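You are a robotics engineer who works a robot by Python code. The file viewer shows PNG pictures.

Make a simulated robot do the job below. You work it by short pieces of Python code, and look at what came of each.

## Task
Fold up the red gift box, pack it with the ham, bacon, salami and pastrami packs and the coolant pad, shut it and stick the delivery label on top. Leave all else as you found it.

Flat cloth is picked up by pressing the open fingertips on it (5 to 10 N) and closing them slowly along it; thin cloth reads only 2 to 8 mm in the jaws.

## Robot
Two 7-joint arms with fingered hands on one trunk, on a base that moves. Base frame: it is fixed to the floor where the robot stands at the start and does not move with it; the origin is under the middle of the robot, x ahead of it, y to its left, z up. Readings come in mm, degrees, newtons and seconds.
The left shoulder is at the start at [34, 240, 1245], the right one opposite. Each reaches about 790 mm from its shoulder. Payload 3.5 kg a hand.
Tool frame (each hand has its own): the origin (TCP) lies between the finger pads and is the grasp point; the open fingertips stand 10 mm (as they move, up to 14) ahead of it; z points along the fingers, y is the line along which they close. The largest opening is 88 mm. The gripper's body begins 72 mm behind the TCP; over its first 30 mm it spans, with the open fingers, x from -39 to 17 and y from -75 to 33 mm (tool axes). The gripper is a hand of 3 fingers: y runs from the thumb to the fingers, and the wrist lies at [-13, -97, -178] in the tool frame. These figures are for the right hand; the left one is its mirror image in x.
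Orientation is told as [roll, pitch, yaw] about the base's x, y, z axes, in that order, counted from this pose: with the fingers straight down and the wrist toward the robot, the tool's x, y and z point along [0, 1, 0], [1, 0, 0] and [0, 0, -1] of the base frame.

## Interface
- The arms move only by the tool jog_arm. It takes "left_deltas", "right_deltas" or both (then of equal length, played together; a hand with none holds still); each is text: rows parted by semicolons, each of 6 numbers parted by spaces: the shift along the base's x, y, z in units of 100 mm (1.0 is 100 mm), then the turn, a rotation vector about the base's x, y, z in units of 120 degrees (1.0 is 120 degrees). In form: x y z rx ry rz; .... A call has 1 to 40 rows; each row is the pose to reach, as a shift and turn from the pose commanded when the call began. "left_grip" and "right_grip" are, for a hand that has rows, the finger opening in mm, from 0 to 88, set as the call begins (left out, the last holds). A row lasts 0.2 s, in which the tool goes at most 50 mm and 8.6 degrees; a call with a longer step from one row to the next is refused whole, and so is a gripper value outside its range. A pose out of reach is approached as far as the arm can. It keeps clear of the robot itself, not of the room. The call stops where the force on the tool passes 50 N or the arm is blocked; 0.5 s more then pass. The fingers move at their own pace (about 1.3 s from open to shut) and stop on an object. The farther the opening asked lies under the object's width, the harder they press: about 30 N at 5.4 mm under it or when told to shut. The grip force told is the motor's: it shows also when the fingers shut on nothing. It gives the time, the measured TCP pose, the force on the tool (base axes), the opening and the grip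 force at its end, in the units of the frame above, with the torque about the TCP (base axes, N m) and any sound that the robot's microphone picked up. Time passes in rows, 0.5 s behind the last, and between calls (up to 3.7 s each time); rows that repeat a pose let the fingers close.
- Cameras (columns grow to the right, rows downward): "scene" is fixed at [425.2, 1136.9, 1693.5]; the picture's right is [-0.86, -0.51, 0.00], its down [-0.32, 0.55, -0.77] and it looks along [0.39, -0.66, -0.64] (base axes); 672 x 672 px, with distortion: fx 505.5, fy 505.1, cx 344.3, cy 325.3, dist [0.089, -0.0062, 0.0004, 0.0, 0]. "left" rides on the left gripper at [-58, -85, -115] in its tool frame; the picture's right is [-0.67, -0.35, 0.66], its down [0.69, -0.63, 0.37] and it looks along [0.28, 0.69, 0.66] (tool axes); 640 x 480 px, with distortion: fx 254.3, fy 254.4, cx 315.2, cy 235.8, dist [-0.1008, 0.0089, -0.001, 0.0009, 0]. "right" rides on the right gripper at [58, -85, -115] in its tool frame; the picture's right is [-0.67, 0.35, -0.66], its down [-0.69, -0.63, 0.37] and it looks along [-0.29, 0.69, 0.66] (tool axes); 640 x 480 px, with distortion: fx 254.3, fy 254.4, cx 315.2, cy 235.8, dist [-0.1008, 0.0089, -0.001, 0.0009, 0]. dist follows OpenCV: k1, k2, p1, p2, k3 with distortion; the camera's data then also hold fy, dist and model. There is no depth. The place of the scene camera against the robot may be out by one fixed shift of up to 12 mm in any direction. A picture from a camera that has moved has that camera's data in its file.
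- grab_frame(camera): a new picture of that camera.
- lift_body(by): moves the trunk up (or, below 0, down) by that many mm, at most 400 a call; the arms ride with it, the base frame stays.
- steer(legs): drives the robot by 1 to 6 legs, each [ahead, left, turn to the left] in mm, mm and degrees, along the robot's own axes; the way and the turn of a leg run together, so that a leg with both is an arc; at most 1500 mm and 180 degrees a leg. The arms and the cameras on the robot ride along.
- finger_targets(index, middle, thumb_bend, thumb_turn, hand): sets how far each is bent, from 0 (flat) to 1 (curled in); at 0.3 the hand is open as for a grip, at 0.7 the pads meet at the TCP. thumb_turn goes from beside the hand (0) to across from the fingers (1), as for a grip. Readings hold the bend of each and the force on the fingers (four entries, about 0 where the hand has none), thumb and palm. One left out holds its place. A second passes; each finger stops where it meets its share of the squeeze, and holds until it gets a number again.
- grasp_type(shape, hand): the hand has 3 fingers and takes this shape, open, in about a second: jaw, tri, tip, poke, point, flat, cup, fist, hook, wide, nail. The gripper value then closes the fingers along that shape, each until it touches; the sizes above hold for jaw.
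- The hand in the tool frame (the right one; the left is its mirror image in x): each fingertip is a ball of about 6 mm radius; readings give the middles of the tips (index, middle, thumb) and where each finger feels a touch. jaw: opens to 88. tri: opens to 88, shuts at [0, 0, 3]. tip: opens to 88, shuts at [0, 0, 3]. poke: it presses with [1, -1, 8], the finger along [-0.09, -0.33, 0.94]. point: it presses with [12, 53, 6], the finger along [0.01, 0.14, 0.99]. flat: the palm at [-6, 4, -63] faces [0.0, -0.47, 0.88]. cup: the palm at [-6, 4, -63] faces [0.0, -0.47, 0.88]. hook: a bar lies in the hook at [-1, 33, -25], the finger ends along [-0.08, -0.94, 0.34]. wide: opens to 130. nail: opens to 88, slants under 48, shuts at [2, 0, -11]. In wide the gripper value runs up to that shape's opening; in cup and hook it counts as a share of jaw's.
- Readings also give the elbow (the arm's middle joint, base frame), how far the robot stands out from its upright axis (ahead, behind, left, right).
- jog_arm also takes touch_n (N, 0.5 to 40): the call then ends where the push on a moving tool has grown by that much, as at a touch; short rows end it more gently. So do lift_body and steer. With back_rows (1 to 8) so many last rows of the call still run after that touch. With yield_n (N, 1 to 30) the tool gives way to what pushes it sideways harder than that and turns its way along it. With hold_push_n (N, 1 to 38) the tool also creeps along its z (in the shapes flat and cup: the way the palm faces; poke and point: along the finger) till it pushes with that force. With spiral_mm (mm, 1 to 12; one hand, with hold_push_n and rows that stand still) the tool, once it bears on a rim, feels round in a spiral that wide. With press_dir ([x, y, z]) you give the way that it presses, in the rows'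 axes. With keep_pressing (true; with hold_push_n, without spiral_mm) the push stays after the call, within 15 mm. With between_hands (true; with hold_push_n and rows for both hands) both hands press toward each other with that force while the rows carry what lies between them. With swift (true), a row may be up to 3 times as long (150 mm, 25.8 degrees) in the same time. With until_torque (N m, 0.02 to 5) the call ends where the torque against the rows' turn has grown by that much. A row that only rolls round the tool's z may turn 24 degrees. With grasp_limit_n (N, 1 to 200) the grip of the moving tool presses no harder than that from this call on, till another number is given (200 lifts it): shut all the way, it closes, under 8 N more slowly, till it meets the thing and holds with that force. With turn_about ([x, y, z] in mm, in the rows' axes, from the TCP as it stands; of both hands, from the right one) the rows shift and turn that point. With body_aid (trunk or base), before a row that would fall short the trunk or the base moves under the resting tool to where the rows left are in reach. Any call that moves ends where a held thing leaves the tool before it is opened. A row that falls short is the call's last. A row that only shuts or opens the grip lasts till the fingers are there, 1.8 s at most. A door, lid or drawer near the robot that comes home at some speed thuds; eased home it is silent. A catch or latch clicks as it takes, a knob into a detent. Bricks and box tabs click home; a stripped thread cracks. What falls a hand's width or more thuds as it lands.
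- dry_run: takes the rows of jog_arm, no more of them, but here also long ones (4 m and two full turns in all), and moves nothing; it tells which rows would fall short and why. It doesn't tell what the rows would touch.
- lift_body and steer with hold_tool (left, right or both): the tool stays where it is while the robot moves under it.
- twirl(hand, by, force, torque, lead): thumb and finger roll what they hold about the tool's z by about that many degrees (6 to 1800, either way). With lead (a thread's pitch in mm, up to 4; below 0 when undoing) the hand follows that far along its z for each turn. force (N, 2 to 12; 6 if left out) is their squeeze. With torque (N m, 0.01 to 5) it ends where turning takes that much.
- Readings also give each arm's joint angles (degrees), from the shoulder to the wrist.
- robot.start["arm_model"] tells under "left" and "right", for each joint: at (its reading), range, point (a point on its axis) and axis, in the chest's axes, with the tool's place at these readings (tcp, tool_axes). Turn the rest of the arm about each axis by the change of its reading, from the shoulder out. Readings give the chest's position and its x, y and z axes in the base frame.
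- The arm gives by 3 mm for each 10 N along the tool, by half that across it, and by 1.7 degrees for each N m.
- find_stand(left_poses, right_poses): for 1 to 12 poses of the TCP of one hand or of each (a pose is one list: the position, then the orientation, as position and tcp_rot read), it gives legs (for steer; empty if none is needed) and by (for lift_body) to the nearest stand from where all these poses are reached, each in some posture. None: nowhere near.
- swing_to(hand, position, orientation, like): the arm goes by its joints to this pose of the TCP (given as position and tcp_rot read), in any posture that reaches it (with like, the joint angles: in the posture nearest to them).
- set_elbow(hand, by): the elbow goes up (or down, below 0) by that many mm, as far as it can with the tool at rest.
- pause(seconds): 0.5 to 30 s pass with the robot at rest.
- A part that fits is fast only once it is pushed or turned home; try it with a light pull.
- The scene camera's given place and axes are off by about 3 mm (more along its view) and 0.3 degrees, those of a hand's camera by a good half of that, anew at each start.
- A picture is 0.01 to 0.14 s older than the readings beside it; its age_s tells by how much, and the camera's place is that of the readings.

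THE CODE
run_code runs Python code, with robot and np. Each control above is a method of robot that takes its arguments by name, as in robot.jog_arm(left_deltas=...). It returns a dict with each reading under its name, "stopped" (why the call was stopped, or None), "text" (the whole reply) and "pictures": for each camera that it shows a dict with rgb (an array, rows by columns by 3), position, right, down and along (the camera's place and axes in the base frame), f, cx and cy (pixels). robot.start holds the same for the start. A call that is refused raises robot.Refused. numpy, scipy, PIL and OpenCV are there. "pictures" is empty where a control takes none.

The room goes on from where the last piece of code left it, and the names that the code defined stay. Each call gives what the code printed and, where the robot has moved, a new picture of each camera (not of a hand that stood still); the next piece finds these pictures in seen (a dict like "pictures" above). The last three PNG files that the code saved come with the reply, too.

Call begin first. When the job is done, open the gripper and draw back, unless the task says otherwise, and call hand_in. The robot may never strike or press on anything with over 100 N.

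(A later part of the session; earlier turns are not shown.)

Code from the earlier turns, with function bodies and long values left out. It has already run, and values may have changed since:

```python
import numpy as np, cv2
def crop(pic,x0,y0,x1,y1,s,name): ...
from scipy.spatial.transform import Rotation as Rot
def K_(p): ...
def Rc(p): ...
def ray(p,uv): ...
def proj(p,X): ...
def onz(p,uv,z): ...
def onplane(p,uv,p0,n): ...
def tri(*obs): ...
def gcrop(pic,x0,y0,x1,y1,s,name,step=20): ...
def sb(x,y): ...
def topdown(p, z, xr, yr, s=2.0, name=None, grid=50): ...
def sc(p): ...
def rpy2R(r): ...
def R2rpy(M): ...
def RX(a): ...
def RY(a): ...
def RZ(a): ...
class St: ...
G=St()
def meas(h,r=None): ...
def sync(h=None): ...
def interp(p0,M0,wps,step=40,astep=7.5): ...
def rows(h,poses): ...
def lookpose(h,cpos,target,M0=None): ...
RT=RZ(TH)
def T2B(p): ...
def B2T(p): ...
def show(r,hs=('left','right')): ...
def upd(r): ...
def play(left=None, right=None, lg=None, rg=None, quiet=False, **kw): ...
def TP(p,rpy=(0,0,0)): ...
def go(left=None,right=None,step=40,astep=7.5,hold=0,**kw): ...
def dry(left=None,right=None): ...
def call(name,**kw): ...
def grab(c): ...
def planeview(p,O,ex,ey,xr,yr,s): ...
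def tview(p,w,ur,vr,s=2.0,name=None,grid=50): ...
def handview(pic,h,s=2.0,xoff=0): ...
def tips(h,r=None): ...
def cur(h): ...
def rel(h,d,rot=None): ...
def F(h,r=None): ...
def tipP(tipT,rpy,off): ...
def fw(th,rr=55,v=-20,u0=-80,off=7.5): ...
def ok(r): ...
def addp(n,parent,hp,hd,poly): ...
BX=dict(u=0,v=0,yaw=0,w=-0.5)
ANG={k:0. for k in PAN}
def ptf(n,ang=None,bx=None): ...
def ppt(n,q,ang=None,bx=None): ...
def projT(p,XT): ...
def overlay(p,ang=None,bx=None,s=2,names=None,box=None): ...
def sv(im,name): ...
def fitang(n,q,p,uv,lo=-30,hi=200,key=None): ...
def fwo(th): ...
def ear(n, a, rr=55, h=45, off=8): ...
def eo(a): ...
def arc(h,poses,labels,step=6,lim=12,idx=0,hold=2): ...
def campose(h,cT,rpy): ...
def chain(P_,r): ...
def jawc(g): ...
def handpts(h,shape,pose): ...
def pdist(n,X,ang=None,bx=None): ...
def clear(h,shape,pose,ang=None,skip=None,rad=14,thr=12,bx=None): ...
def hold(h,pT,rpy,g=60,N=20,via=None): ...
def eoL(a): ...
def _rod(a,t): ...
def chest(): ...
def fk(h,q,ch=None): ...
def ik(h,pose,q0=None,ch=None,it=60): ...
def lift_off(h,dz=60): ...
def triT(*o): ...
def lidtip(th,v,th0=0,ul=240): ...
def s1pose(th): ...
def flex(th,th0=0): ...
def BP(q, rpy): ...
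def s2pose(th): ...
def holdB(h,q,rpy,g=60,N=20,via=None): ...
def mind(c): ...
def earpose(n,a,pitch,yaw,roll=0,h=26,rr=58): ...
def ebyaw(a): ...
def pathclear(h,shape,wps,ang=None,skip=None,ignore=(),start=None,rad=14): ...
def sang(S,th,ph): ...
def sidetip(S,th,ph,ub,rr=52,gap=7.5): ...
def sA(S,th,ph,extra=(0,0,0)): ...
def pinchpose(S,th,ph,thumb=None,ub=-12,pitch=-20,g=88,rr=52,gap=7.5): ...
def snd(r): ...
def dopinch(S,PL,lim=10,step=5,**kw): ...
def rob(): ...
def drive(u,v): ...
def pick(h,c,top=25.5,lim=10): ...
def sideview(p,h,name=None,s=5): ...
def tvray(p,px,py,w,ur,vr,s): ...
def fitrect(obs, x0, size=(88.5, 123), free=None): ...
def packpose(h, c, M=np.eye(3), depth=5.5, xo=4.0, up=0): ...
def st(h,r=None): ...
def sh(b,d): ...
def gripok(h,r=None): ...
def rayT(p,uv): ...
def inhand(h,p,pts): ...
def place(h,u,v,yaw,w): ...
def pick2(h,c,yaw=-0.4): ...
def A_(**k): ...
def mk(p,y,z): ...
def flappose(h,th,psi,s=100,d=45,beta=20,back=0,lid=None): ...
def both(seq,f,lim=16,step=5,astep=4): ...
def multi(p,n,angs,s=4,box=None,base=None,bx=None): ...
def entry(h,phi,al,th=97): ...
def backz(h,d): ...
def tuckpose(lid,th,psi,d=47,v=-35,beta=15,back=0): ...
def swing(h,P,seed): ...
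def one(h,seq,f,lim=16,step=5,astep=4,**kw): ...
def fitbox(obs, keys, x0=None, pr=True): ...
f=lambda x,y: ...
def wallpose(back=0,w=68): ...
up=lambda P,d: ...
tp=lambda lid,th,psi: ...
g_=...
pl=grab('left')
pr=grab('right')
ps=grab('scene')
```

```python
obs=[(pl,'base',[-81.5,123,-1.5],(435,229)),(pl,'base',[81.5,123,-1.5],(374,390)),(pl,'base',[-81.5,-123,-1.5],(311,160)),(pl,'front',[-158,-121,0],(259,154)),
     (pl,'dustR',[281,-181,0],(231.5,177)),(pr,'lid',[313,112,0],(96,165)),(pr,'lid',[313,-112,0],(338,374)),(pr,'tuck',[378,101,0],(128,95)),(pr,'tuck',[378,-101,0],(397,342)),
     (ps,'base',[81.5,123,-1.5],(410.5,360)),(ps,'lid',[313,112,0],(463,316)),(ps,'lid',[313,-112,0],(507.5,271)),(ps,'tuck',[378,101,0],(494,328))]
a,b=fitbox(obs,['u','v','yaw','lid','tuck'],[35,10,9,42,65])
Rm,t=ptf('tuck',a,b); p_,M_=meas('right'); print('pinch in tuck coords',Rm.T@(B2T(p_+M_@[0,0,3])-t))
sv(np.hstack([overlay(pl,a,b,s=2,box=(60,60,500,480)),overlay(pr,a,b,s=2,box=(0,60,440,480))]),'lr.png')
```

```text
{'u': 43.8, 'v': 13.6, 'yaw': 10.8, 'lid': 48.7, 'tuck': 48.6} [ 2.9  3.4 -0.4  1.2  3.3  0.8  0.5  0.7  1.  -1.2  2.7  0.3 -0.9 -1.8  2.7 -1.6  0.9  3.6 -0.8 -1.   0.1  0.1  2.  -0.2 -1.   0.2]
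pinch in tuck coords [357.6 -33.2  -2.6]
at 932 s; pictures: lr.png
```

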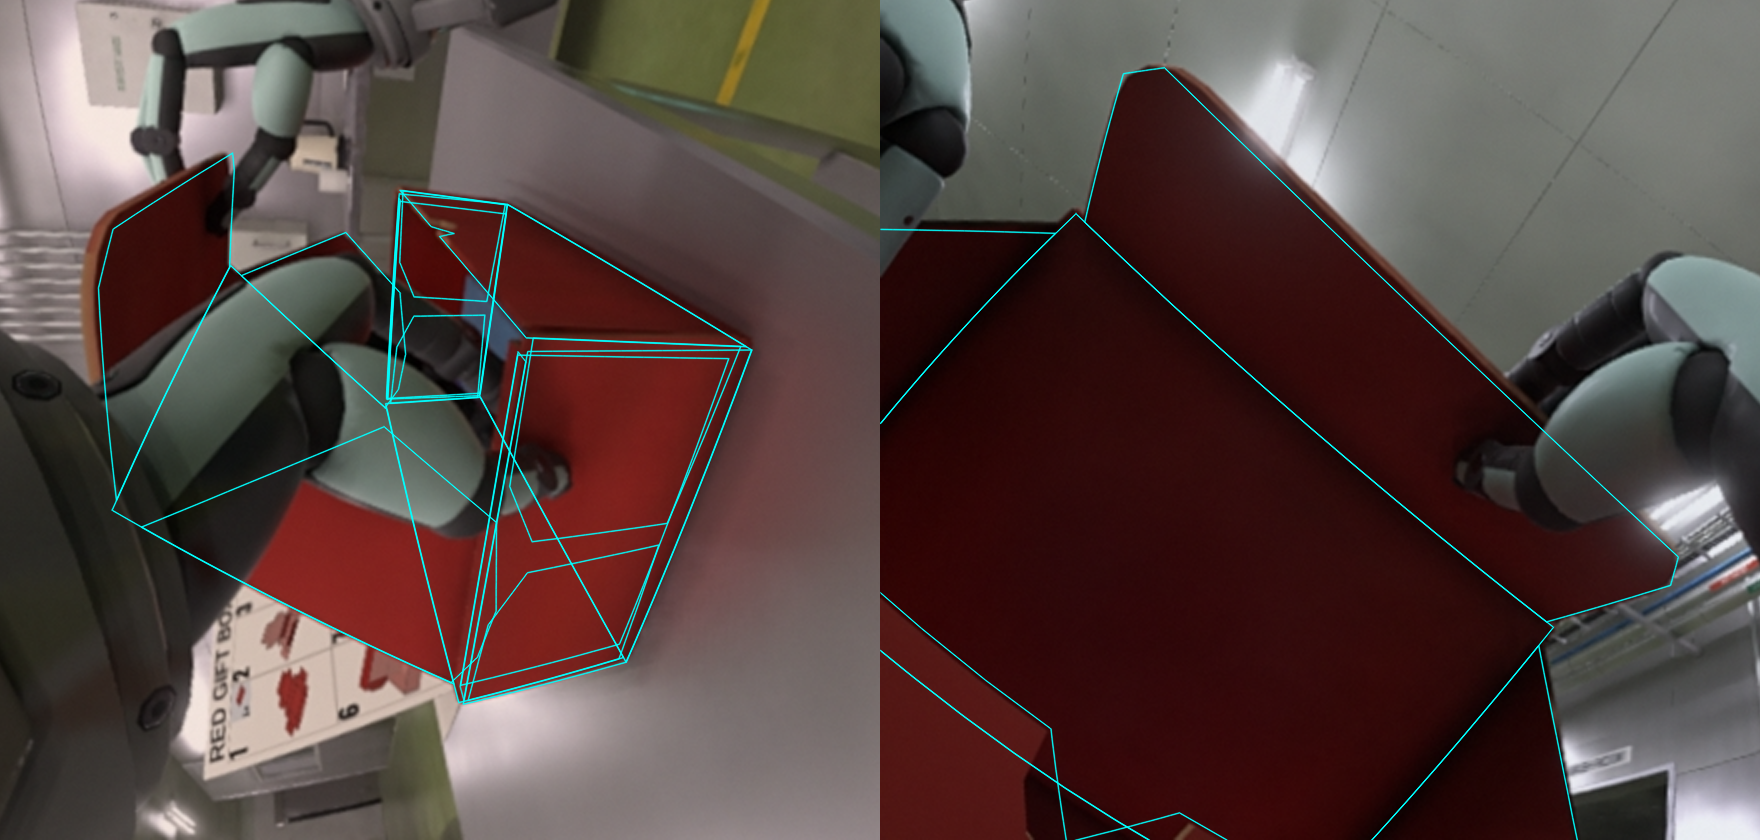

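```python
BX.update(u=43.5,v=13.6,yaw=10.8); ANG.update(lid=48.7,tuck=48)
tp=lambda lid,th,psi: tuckpose(lid,th,psi,d=45,v=-33,beta=5)
print(B2T(tp(48.7,48,56)[0]),cur('right')[0])
print(one('right',[(47,42,57),(44,38,58)],tp))
ANG.update(lid=44,tuck=38)
def corner(gap=0,dz=0,tilt=12,yaw=-42,g=58):
    M=RZ(BX['yaw'])@RZ(yaw)@RY(-tilt)@rpy2R((0,0,0))
    Mb=RZ(-BX['yaw'])@M
    hy=g/2+6
    tf=np.array([[-5,hy,3],[9,hy,3]])@Mb.T; tt=Mb@[0,-hy,2]
    u=81.5+1.7+6+gap-tf[:,0].min(); v=124.5+6+gap-tt[1]
    Pp=ppt('base',[u,v,0])*[1,1,0]+[0,0,48+dz]
    return TP(Pp,M)
for tilt in (0,8,15):
  for yaw in (-35,-45,-55):
    P=corner(0,0,tilt,yaw); q,e,el,wr=ik('left',P)
    print(tilt,yaw,B2T(P[0]),'e%.1f'%e,q[3].round(),wr.round(),clear('left',58,P,A_(lid=30),thr=14))
```

```text
[-26.7 -33.6 180.9] [-23.  -32.8 178.7]
(47, 42, 57) F [-1.3  0.4  1.4] w 1.3 [7.8, 8.1, 0.1, 0.0, 14.5, 0.1]  []
(44, 38, 58) F [-1.2  0.5  1.5] w 1.3 [8.1, 8.1, 0.0, 0.2, 15.9, 0.0]  []
True
0 -35 [ 85.1 133.9  48. ] e0.1 44.0 [  2. 185. 226.] {'back': (-8, (6, 27, -23)), 'lid': (-15, (2, -6, -80)), 'ebL': (0, (2, -35, -25)), 'sideL': (-5, (3, -35, -37)), 'spL': (-5, (3, -35, -37)), 'inL': (-1, (3, -35, -37)), 'dustL': (-15, (2, -6, -80))}
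0 -45 [ 90.5 130.2  48. ] e0.5 34.0 [ 17. 195. 226.] {'back': (-8, (6, 26, -27)), 'lid': (-13, (2, -13, -83)), 'ebL': (0, (2, -35, -25)), 'sideL': (-5, (3, -35, -37)), 'spL': (-5, (3, -35, -37)), 'inL': (0, (3, -35, -37)), 'dustL': (-13, (2, -13, -83))}
0 -55 [ 96.3 127.3  48. ] e4.2 11.0 [ 32. 204. 227.] {'back': (-8, (6, 26, -27)), 'lid': (-8, (2, -17, -85)), 'ebL': (1, (2, -35, -25)), 'sideL': (-4, (3, -35, -37)), 'spL': (-4, (3, -35, -37)), 'inL': (0, (3, -35, -37)), 'dustL': (-8, (2, -17, -85))}
8 -35 [ 85.  134.3  48. ] e0.1 53.0 [-20. 195. 211.] {'back': (-7, (5, 29, -16)), 'lid': (-15, (4, 10, -71)), 'ebL': (0, (3, -35, -37)), 'sideL': (-6, (3, -35, -37)), 'spL': (-6, (3, -35, -37)), 'inL': (0, (3, -35, -37)), 'dustL': (-15, (3, 3, -75))}
8 -45 [ 90.3 130.6  48. ] e0.3 45.0 [ -3. 209. 211.] {'back': (-7, (5, 29, -16)), 'lid': (-15, (3, 0, -76)), 'ebL': (0, (3, -35, -37)), 'sideL': (-4, (3, -35, -37)), 'spL': (-4, (3, -35, -37)), 'inL': (1, (3, -35, -37)), 'dustL': (-14, (3, 0, -76))}
8 -55 [ 96.2 127.8  48. ] e0.1 31.0 [ 18. 221. 211.] {'back': (-8, (6, 27, -23)), 'lid': (-11, (3, -3, -78)), 'ebL': (1, (3, -35, -37)), 'sideL': (-3, (3, -35, -37)), 'spL': (-3, (3, -35, -37)), 'inL': (3, (3, -35, -37)), 'dustL': (-11, (3, -3, -78))}
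15 -35 [ 85.2 135.   48. ] e0.0 58.0 [-37. 204. 195.] {'back': (-7, (5, 30, -12)), 'lid': (-15, (5, 18, -68)), 'ebL': (0, (3, -35, -37)), 'sideL': (-3, (3, -34, -41)), 'spL': (-3, (3, -34, -41)), 'inL': (3, (3, -34, -41)), 'dustL': (-15, (4, 10, -71))}
15 -45 [ 90.5 131.5  48. ] e0.5 51.0 [-18. 220. 195.] {'back': (-7, (5, 30, -12)), 'lid': (-15, (4, 14, -69)), 'ebL': (1, (3, -35, -37)), 'sideL': (-2, (3, -34, -41)), 'spL': (-2, (3, -34, -41)), 'inL': (4, (3, -34, -41)), 'dustL': (-15, (4, 7, -73))}
15 -55 [ 96.3 128.8  48. ] e0.1 38.0 [  5. 235. 195.] {'back': (-7, (5, 29, -16)), 'lid': (-13, (3, 3, -75)), 'ebL': (2, (0, -35, 1)), 'sideL': (-1, (0, -35, 1)), 'spL': (0, (3, -34, -41)), 'inL': (5, (0, -35, 1)), 'dustL': (-13, (3, 3, -75))}
at 934 s; pictures: scene, right
```

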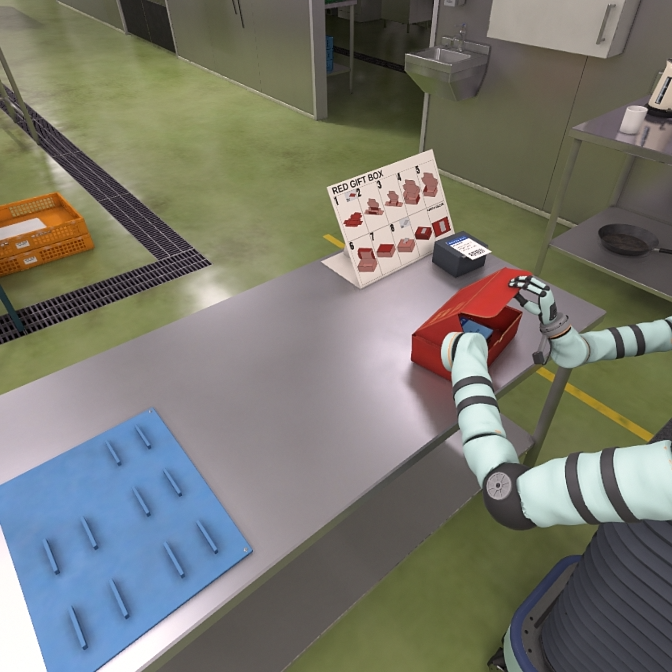

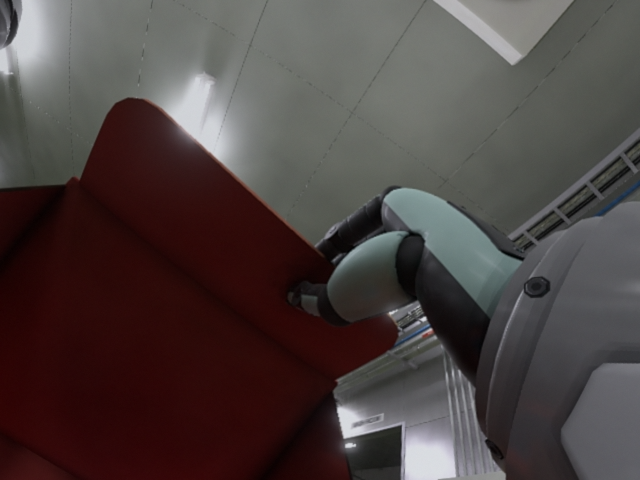

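```python
def corner(gap=0,back=0,gam=45,tilt=0,yaw=-42,g=58,w=45):
    Mb=RZ(yaw)@RX(-gam)@RY(-tilt)@rpy2R((0,0,0))
    M=RZ(BX['yaw'])@Mb
    hy=g/2+6
    tf=np.array([[-5,hy,3],[9,hy,3]])@Mb.T; tt=Mb@[0,-hy,2]
    u=81.5+1.5+6+gap-tf[:,0].min(); v=124.5+6+gap-tt[1]
    Pp=ppt('base',[u,v,0])*[1,1,0]+[0,0,w]
    return TP(Pp-back*M[:,2],M)
res=[]
for g in (50,65):
  for gam in (25,35,45,55,65):
    for tilt in (-10,0,10):
      for yaw in (-15,-25,-35,-45):
        P=corner(0,0,gam,tilt,yaw,g)
        c=clear('left',g,P,A_(lid=28),thr=40,skip=[[5,g/2+6,3],[-9,g/2+6,3],[0,-g/2-6,2]],rad=14)
        cl=min(v[0] for v in c.values()); cl2=min([v[0] for k,v in c.items() if k in('lid','dustL','table')]+[40])
        wr=B2T(P[0]+P[1]@[13,-97,-178])
        Rm,t=ptf('base'); tp_=[(Rm.T@(B2T(P[0]+P[1]@np.array(x,float))-t)).round() for x in ([-5,g/2+6,3],[0,-g/2-6,2])]
        if cl>=1 and cl2>=6: res.append((round(np.linalg.norm(wr-[-536,283,423])),cl,cl2,g,gam,tilt,yaw,wr.round(),tp_))
res.sort(key=lambda x:x[0])
for x in res[:14]: print(x)
```

```text
(568, 1, 17, 50, 45, 10, -15, array([-39., 280., 148.]), [array([ 89., 118.,  51.]), array([ 29., 130.,  40.])])
(574, 2, 19, 65, 55, 10, -15, array([-46., 295., 125.]), [array([ 89., 118.,  52.]), array([ 14., 130.,  41.])])
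(580, 4, 21, 50, 55, 10, -15, array([-38., 297., 125.]), [array([ 89., 120.,  51.]), array([ 29., 130.,  41.])])
(588, 5, 23, 65, 65, 10, -15, array([-45., 307., 100.]), [array([ 89., 120.,  52.]), array([ 13., 130.,  42.])])
(594, 6, 24, 50, 65, 10, -15, array([-38., 309., 100.]), [array([ 89., 121.,  51.]), array([ 28., 131.,  42.])])
(607, 1, 9, 50, 35, -10, -15, array([ 27., 269., 195.]), [array([ 89., 104.,  42.]), array([ 33., 130.,  48.])])
(618, 2, 12, 50, 45, -10, -15, array([ 29., 293., 172.]), [array([ 89., 103.,  43.]), array([ 33., 130.,  48.])])
(618, 1, 20, 50, 65, 0, -15, array([ -5., 320., 108.]), [array([ 89., 112.,  49.]), array([ 30., 130.,  45.])])
(622, 1, 18, 50, 65, 10, -25, array([ -6., 322., 100.]), [array([ 89., 111.,  51.]), array([ 31., 130.,  42.])])
(632, 2, 8, 50, 35, -10, -25, array([ 53., 273., 195.]), [array([89., 95., 42.]), array([ 38., 131.,  48.])])
(632, 2, 15, 50, 55, -10, -15, array([ 30., 312., 145.]), [array([ 89., 103.,  45.]), array([ 33., 130.,  47.])])
(632, 1, 12, 50, 55, 0, -25, array([ 27., 315., 136.]), [array([ 89., 101.,  48.]), array([ 34., 131.,  44.])])
(636, 1, 10, 50, 55, 10, -35, array([ 25., 319., 125.]), [array([ 89., 100.,  51.]), array([ 36., 130.,  41.])])
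(641, 2, 7, 65, 45, -10, -25, array([ 54., 291., 172.]), [array([89., 86., 42.]), array([ 26., 130.,  49.])])
at 934 s; pictures: none, as the robot has not moved
```

```python
r=go(left=rel('left',[0,0,4]),step=2,quiet=True)
r=go(left=G.cmd['left'],lg=28,hold=6,quiet=True)
p0=backz('left',40)
Wl=[p0,up(p0,[-15,90,25])]
print(pathclear('left',28,Wl,ignore=('sideL','spL','inL','efL')))
r=go(left=Wl[0],step=10,quiet=True,touch_n=5); print(r['stopped'])
r=go(left=Wl[1],step=25,hold=1)
Pr=G.cmd['right']
r=call('steer',legs=[[55,0,0]],hold_tool='right'); print(rob())
print(B2T(Pr[0]),cur('right')[0])
cp=lambda gap=0,back=0: corner(gap,back,48,-8,-20,56)
print(clear('left',56,cp(),A_(lid=28),thr=14))
Wl=[up(cp(10,60),[0,30,0]),cp(10,30),cp(6)]
print(pathclear('left',56,Wl)); d=dry(left=Wl+[cp(0)])
```

```text
(10, 'front', (5, 19, -4), 0)
None
t=941 stopped=None
 L T[-60.7 214.8 126.5] rpyT[ 31.8  -4.4 -92.8] F_T[ 0.1 -0.4 -1.1] tq[-0.    0.01  0.01] w=28.4 g=0.1
  | right_touch: [[6.2, 1.6, 0.9], [-10.1, 1.0, 1.9], [-0.8, -3.0, 3.3]]
t=943 stopped=None
 L T[ -6.5 214.9 126.7] rpyT[ 31.9  -4.4 -92.8] F_T[ 0.1  0.6 -0.3] tq[ 0.    0.   -0.01] w=28.4 g=0.1
 R T[-17.5 -30.6 204. ] rpyT[-174.1  -80.3 -169.9] F_T[-1.2  0.2  1.4] tq[-0.05  0.03  0.02] w=0.4 g=14.1
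  | right_touch: [[6.3, 1.5, 2.0], [-9.9, 0.6, 2.2], [-0.4, -3.2, 2.7]]
(array([-518.4,   43.8]), -0.1999999999999993)
[-17.3 -31.9 201.6] [-17.5 -30.6 204. ]
{'back': (0, (5, 33, 2)), 'lid': (10, (6, 26, -27)), 'ebL': (2, (0, -34, 1)), 'sideL': (-1, (0, -34, 1)), 'spL': (11, (6, 25, -35)), 'inL': (5, (0, -34, 1)), 'dustL': (12, (6, 26, -27))}
(5, 'sideL', (0, -34, 1), 15)
every row is in reach
at 943 s; pictures: scene, left
```

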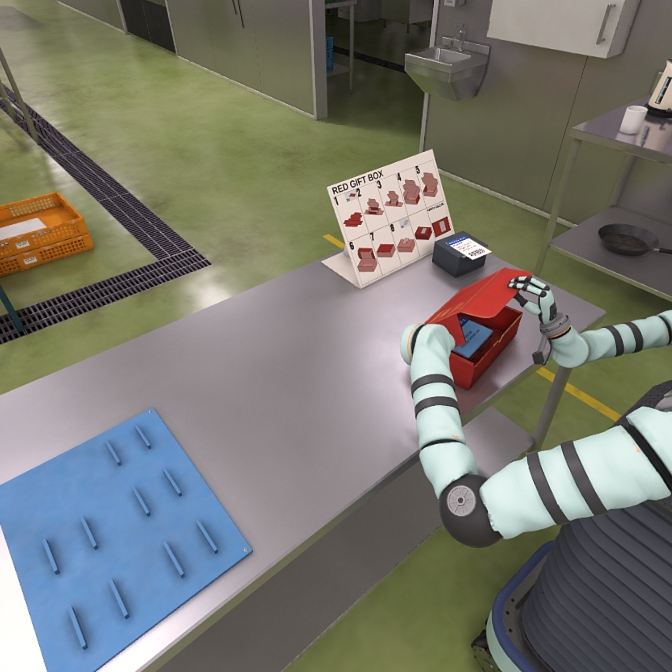

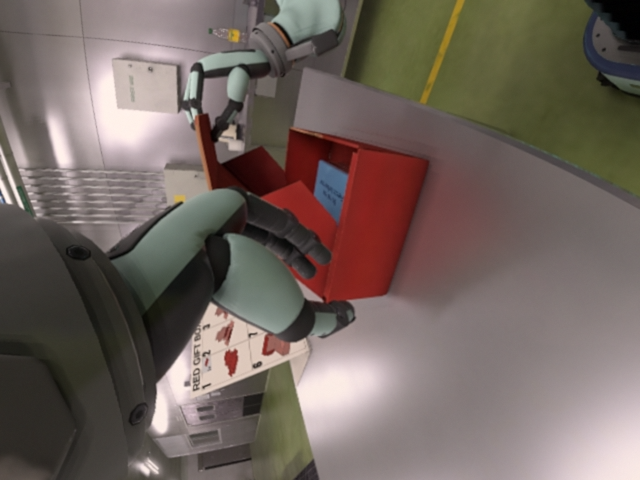

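```python
r=go(left=Wl[:2],lg=56,step=30,hold=2)
pl=grab('left'); sv(overlay(pl,s=2),'l.png')
```

```text
t=947 stopped=None
 L T[ 98.  173.2  64. ] rpyT[-48.2   5.5 -15.2] F_T[0.6 0.4 0.2] tq[-0.02  0.02 -0.01] w=54.1 g=0.0
  | right_touch: [[6.2, 1.0, 1.7], [-7.7, -0.4, 2.8], [1.2, -4.1, 2.6]]
at 947 s; pictures: scene, left, l.png
```

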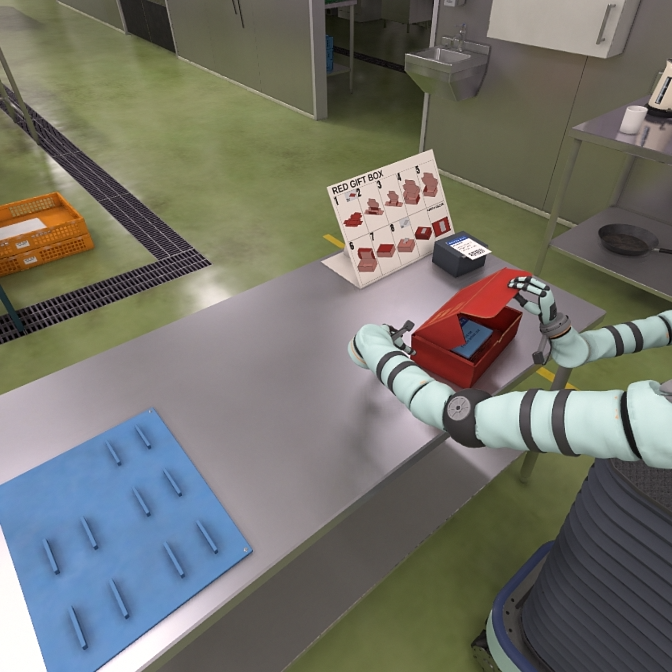

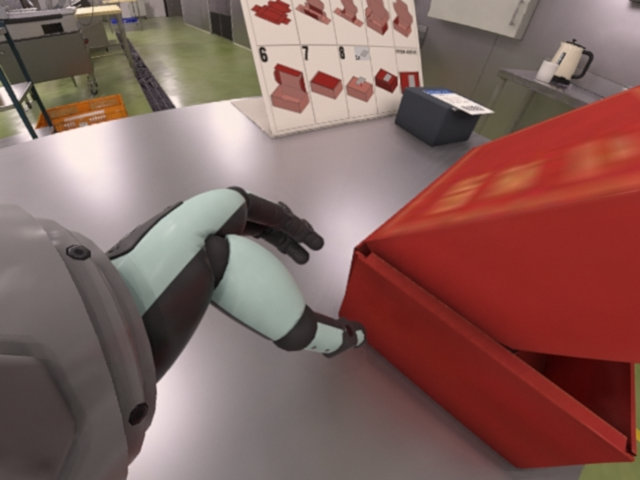

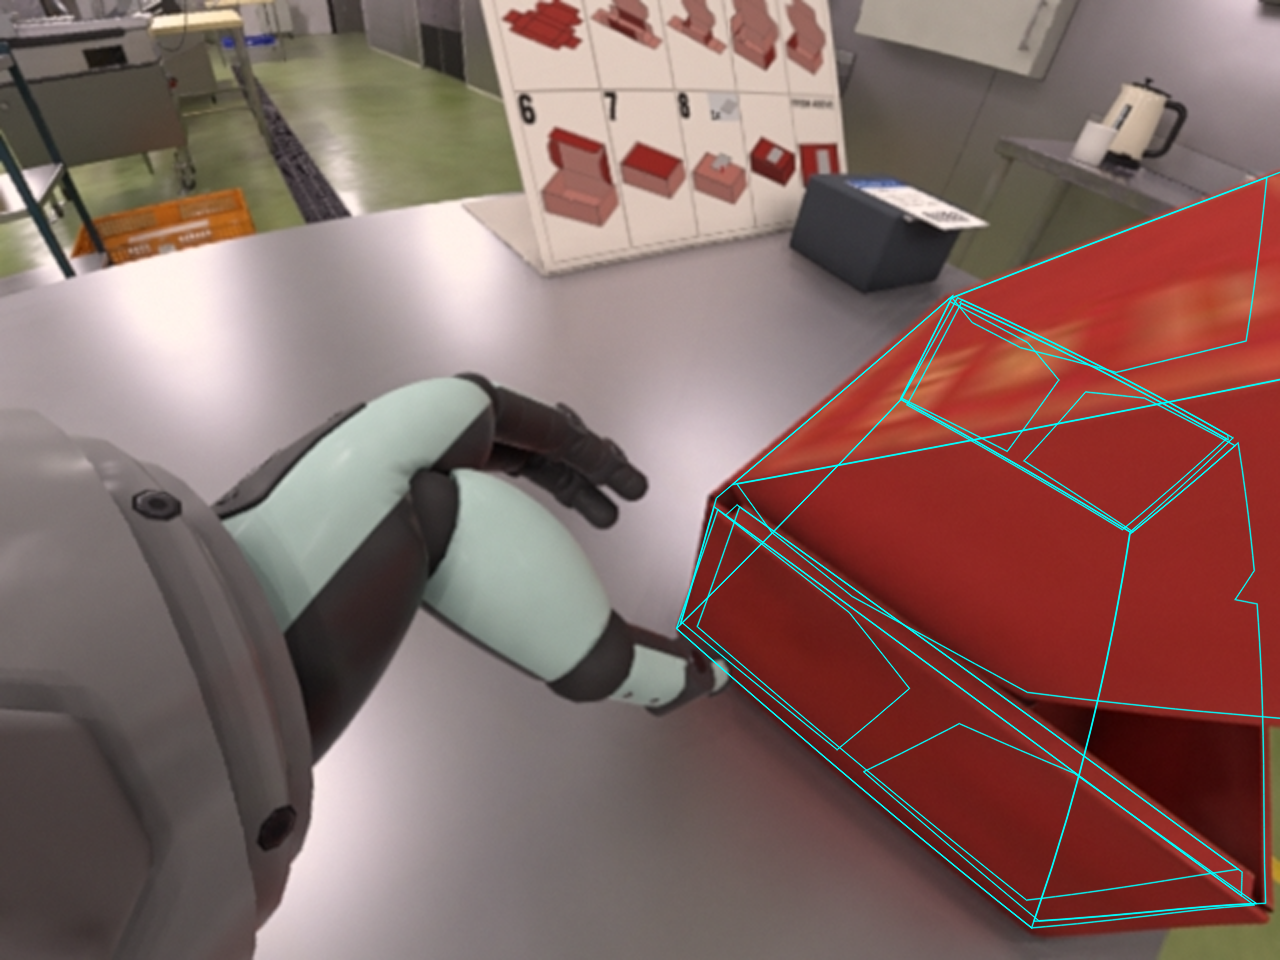

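```python
r=go(left=cp(6),step=10,hold=1,touch_n=4,quiet=True); print(r['stopped'])
r=go(left=cp(0),step=2,hold=2); st('left',r)
r=go(right=G.cmd['right'],hold=2,grasp_limit_n=24,quiet=True)
def foldlog(seq):
    for x in seq:
        if not one('right',[x],tp): return False
        print('    left F',F('left'),G.last['left_finger forces'])
    return True
print(foldlog([(40,42,60),(36,48,63),(34,56,64),(34,65,65),(34,74,66)]))
pl=grab('left'); pr=grab('right'); a=A_(lid=35,tuck=70)
sv(np.hstack([overlay(pl,a,s=2,box=(200,0,640,480)),overlay(pr,a,s=2,box=(0,0,440,480))]),'lr.png')
```

```text
None
t=951 stopped=None
 L T[ 84.3 140.2  45.5] rpyT[-48.2   5.5 -15.3] F_T[ 0.8  1.  -0.5] tq[-0.01 -0.01 -0.04] w=60.4 g=0.0
  | left_touch: [-, -, [-2.5, -32.6, 6.8]]
  | right_touch: [[6.0, 1.5, 1.3], [-10.2, 0.8, 2.1], [0.2, -2.5, 3.6]]
  tips [[-4.7, 33.7, 4.6], [9.4, 34.1, 3.2], [0.9, -37.3, 2.6]] bend [0.45, 0.45, 0.41, 1.0] ff [0.0, 0.0, 0.1, 0.0, 1.2, 0.0] touch [None, None, [-2.5, -32.6, 6.8]] []
(40, 42, 60) F [-3.3 -1.1  1.8] w 0.3 [13.9, 11.9, 0.0, 0.0, 24.3, 0.0]  []
    left F [ 0.1  1.7 -1.1] [0.0, 0.0, 0.1, 0.1, 1.2, 0.1]
(36, 48, 63) F [-3.  -3.1  2.9] w 0.3 [14.1, 12.2, 0.0, 0.0, 24.0, 0.1]  []
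    left F [ 0.2  0.8 -0.7] [0.3, 0.1, 0.1, 0.0, 0.9, 0.0]
(34, 56, 64) F [-3.4 -2.9  4.3] w 0.3 [13.7, 12.4, 0.1, 0.0, 22.8, 0.1]  []
    left F [0.1 1.1 0.9] [1.1, 0.1, 0.0, 0.1, 1.2, 0.1]
(34, 65, 65) F [-4.2 -5.1  6.4] w 0.3 [13.3, 12.7, 0.1, 0.0, 21.2, 0.0]  []
    left F [ 2.6  3.7 -0.4] [2.0, 0.0, 0.1, 0.0, 1.2, 0.1]
(34, 74, 66) F [-4.7 -6.3  5.4] w 0.3 [13.5, 13.0, 0.1, 0.1, 20.7, 0.1]  []
    left F [2.8 4.  1.4] [3.6, 0.1, 0.0, 0.0, 2.5, 0.0]
True
at 956 s; pictures: scene, right, left, lr.png
```

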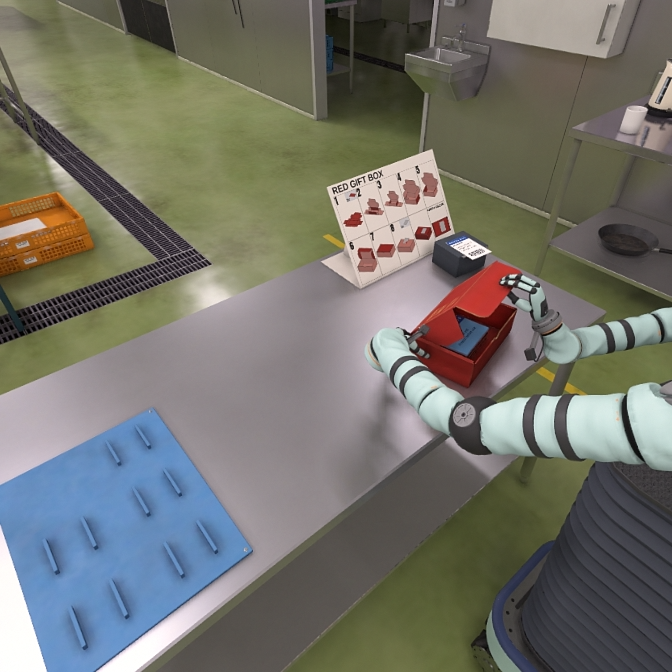

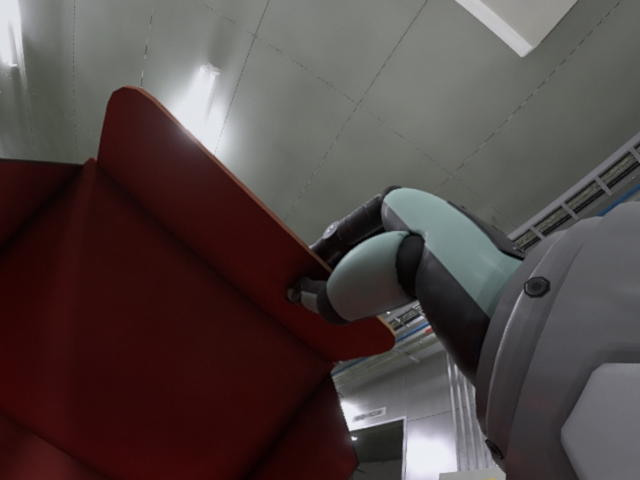

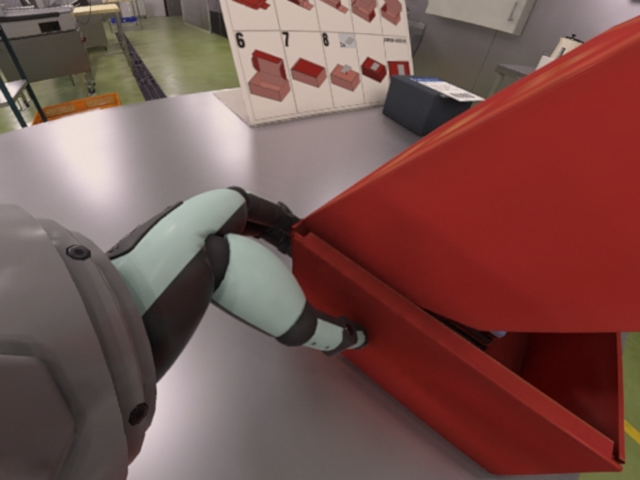

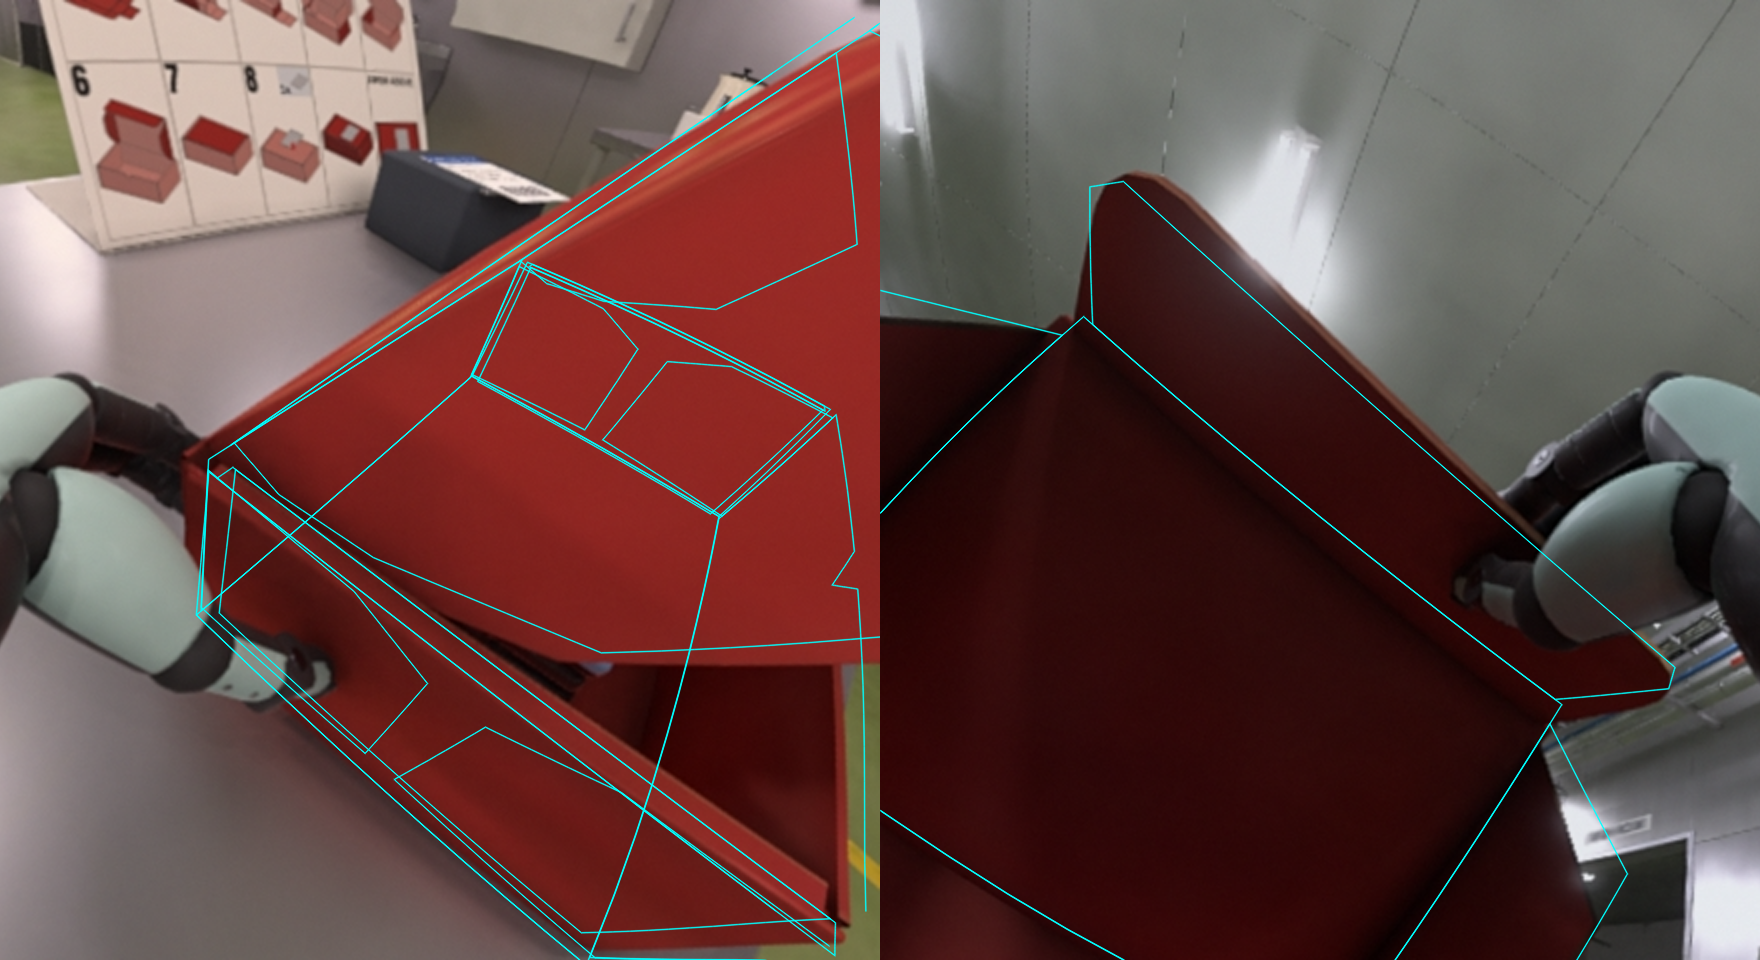

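```python
obs=[(pl,'back',[159,122,0],(292,227)),(pl,'front',[-158,121,0],(623,463)),(pl,'base',[-81.5,123,-1.5],(494,473)),
     (pr,'lid',[313,112,0],(91,159)),(pr,'lid',[313,-112,0],(338,362)),(pr,'tuck',[378,101,0],(121,90)),(pr,'tuck',[378,-101,0],(394,339)),(pr,'dustR',[281,-181,0],(357,466))]
a,b=fitbox(obs,['u','v','yaw','lid','tuck','dustR'],[48,14,13,38,58,88])
Rm,t=ptf('tuck',a,b); p_,M_=meas('right'); print('pinch in tuck coords',Rm.T@(B2T(p_+M_@[0,0,3])-t))
st('left'); print(B2T(G.cmd['right'][0]),B2T(meas('right')[0]))
```

```text
{'u': 54.1, 'v': 15.2, 'yaw': 13.8, 'lid': 40.1, 'tuck': 57.5, 'dustR': 86.8} [-0.9  2.3 -2.8 -2.1 -3.9 -1.6  3.6 -3.4 -2.7 -0.6  1.8 -5.9  2.   4.5  2.5 -5.1]
pinch in tuck coords [356.7 -32.7  -2.6]
  tips [[-5.0, 33.0, 4.6], [10.3, 32.9, 3.0], [-0.5, -34.3, 3.8]] bend [0.44, 0.45, 0.41, 0.99] ff [3.6, 0.1, 0.0, 0.0, 2.5, 0.0] touch [[-5.4, 31.3, 5.1], None, [-2.7, -32.3, 6.9]] []
[  4.8 -27.6 197.1] [  4.3 -30.7 196.7]
at 956 s; pictures: none, as the robot has not moved
```

```python
BX.update(u=53,v=15.2,yaw=13.6); ANG.update(lid=40,tuck=57.5)
Mfix=G.cmd['right'][1].copy(); c0=G.cmd['right'][0].copy()
pin=lambda lid,th: ppt('tuck',[357,-33],A_(lid=lid,tuck=th))
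p00=pin(40,57.5)
def tp(lid,th,rot):
    ax=RT@RZ(BX['yaw'])@[0,-1,0]
    return (c0+RT@(pin(lid,th)-p00),Rot.from_rotvec(ax*np.radians(rot)).as_matrix()@Mfix)
for x in [(38,66,1),(37,75,3),(37,85,5),(37,95,6)]:
    P=tp(*x); print(x,B2T(P[0]),B2T(P[0]+P[1]@[-13,-97,-178]).round(),clear('right',3,P,A_(lid=x[0],tuck=x[1]),thr=25))
print(foldlog([(38,66,1),(37,75,3),(37,85,5)]))
pl=grab('left'); pr=grab('right'); a=A_(lid=37,tuck=85)
sv(np.hstack([overlay(pl,a,s=2,box=(200,0,640,480)),overlay(pr,a,s=2,box=(0,0,440,480))]),'lr.png')
```

```text
(38, 66, 1) [  9.7 -26.5 195.3] [-141.  -84.   72.] {'tuck': (-2, (0, -8, 2)), 'table': (22, (-13, -97, -178))}
(37, 75, 3) [ 13.5 -25.5 190.8] [-133.  -82.   62.] {'tuck': (-2, (0, -8, 2)), 'table': (12, (-13, -97, -178))}
(37, 85, 5) [ 16.7 -24.8 183.7] [-125.  -80.   49.] {'tuck': (-2, (0, -8, 2)), 'table': (-1, (-13, -97, -178))}
(37, 95, 6) [ 21.1 -23.7 177.2] [-119.  -79.   40.] {'tuck': (-2, (1, -19, -20)), 'table': (-10, (-13, -97, -178))}
(38, 66, 1) F [-3.4 -7.9  3.8] w 0.2 [14.3, 12.9, 0.0, 0.0, 21.5, 0.0]  []
    left F [ 6.   5.6 -0.4] [3.7, 1.7, 0.0, 0.0, 3.1, 0.1]
(37, 75, 3) F [-3.3 -7.2  4.8] w 0.3 [15.2, 12.9, 0.0, 0.0, 21.7, 0.0]  []
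    left F [ 4.4  4.5 -0.4] [3.0, 1.5, 0.1, 0.0, 2.5, 0.1]
(37, 85, 5) F [-4.3 -6.7  6. ] w 0.6 [15.4, 16.4, 0.0, 0.0, 23.0, 0.0]  []
    left F [5.2 4.9 0.8] [3.2, 1.6, 0.0, 0.0, 2.4, 0.0]
True
at 959 s; pictures: scene, right, left, lr.png
```

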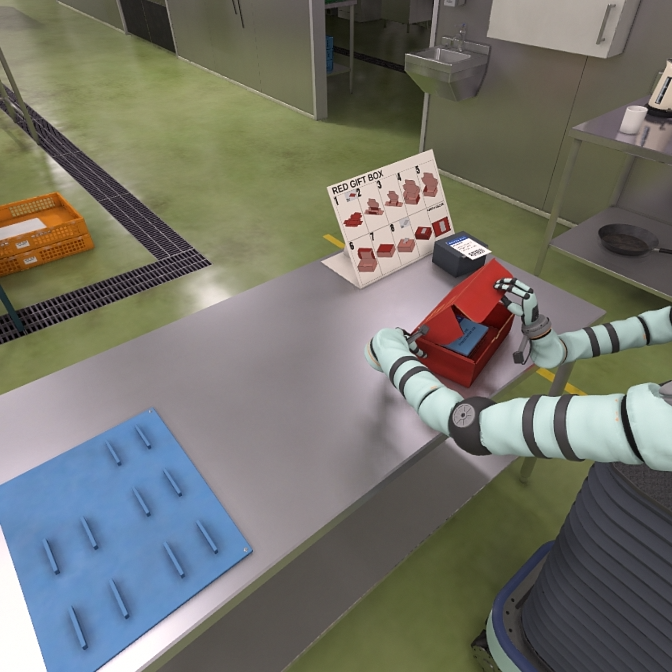

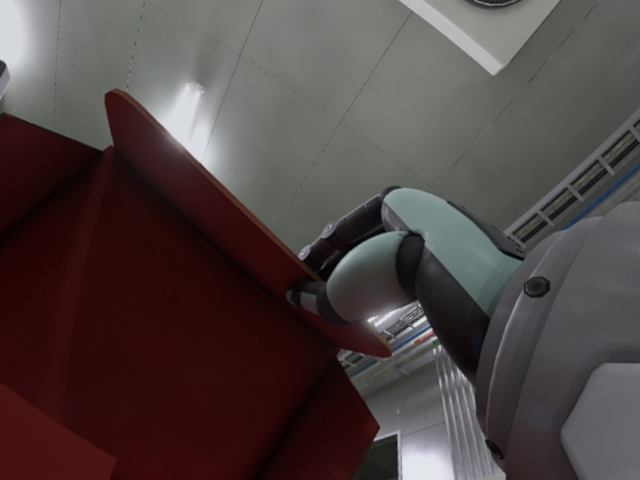

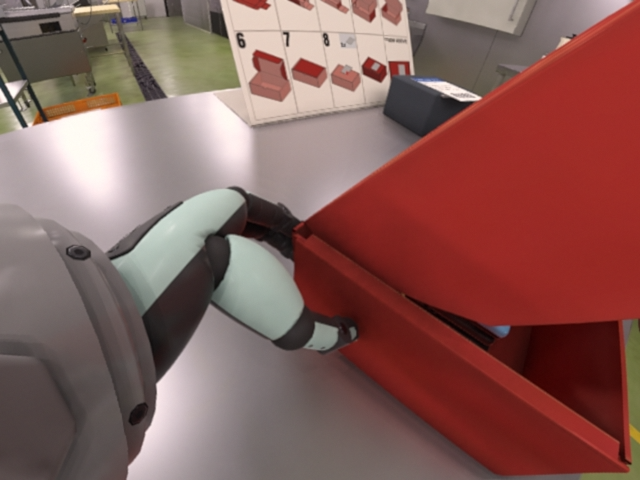

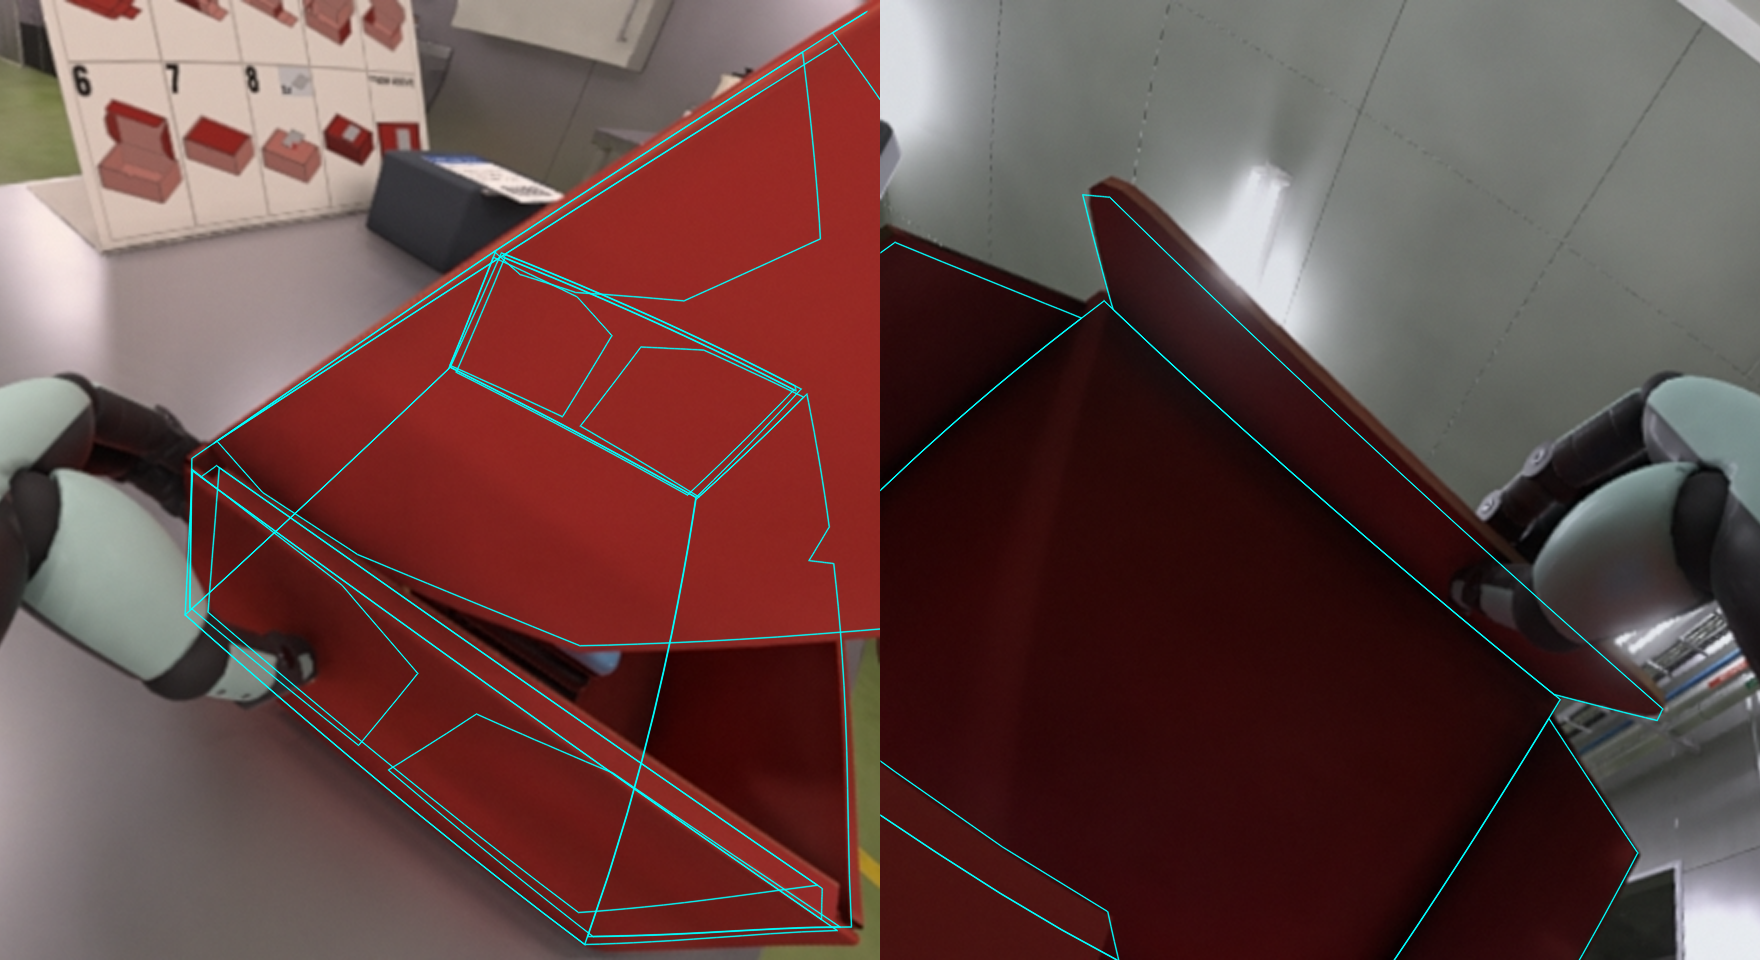

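```python
seq=[(36,91,0),(35,99,-3)]
good=True
for x in seq:
    P=tp(*x); c=clear('right',3,P,A_(lid=x[0],tuck=x[1]),thr=25); print(x,B2T(P[0]),B2T(P[0]+P[1]@[-13,-97,-178]).round(),c)
    good&=c.get('table',(99,))[0]>6 and c.get('front',(99,))[0]>6
if good:
    r=go(right=G.cmd['right'],hold=2,grasp_limit_n=12,quiet=True)
    print(foldlog(seq))
pl=grab('left'); pr=grab('right')
sv(multi(pr,['lid','tuck'],[dict(lid=35,tuck=x) for x in (86,93,100)],s=2.5 and 3,box=(40,40,440,440)),'r.png')
```

```text
(36, 91, 0) [ 20.9 -23.8 181.9] [-132.  -82.   61.] {'tuck': (-3, (1, -19, -20)), 'table': (11, (-13, -97, -178))}
(35, 99, -3) [ 26.4 -22.4 179. ] [-132.  -82.   67.] {'tuck': (-7, (1, -19, -20)), 'table': (17, (-13, -97, -178))}
(36, 91, 0) F [-4.2 -6.4  8.9] w 1.7 [8.1, 17.0, 0.0, 0.0, 14.1, 0.1]  []
    left F [5.3 5.3 0.1] [3.8, 1.7, 0.0, 0.0, 1.9, 0.1]
(35, 99, -3) F [-6.8 -8.7 12.4] w 2.8 [10.4, 20.3, 0.1, 0.0, 15.3, 0.0]  []
ABORT
False
at 961 s; pictures: scene, right, r.png
```

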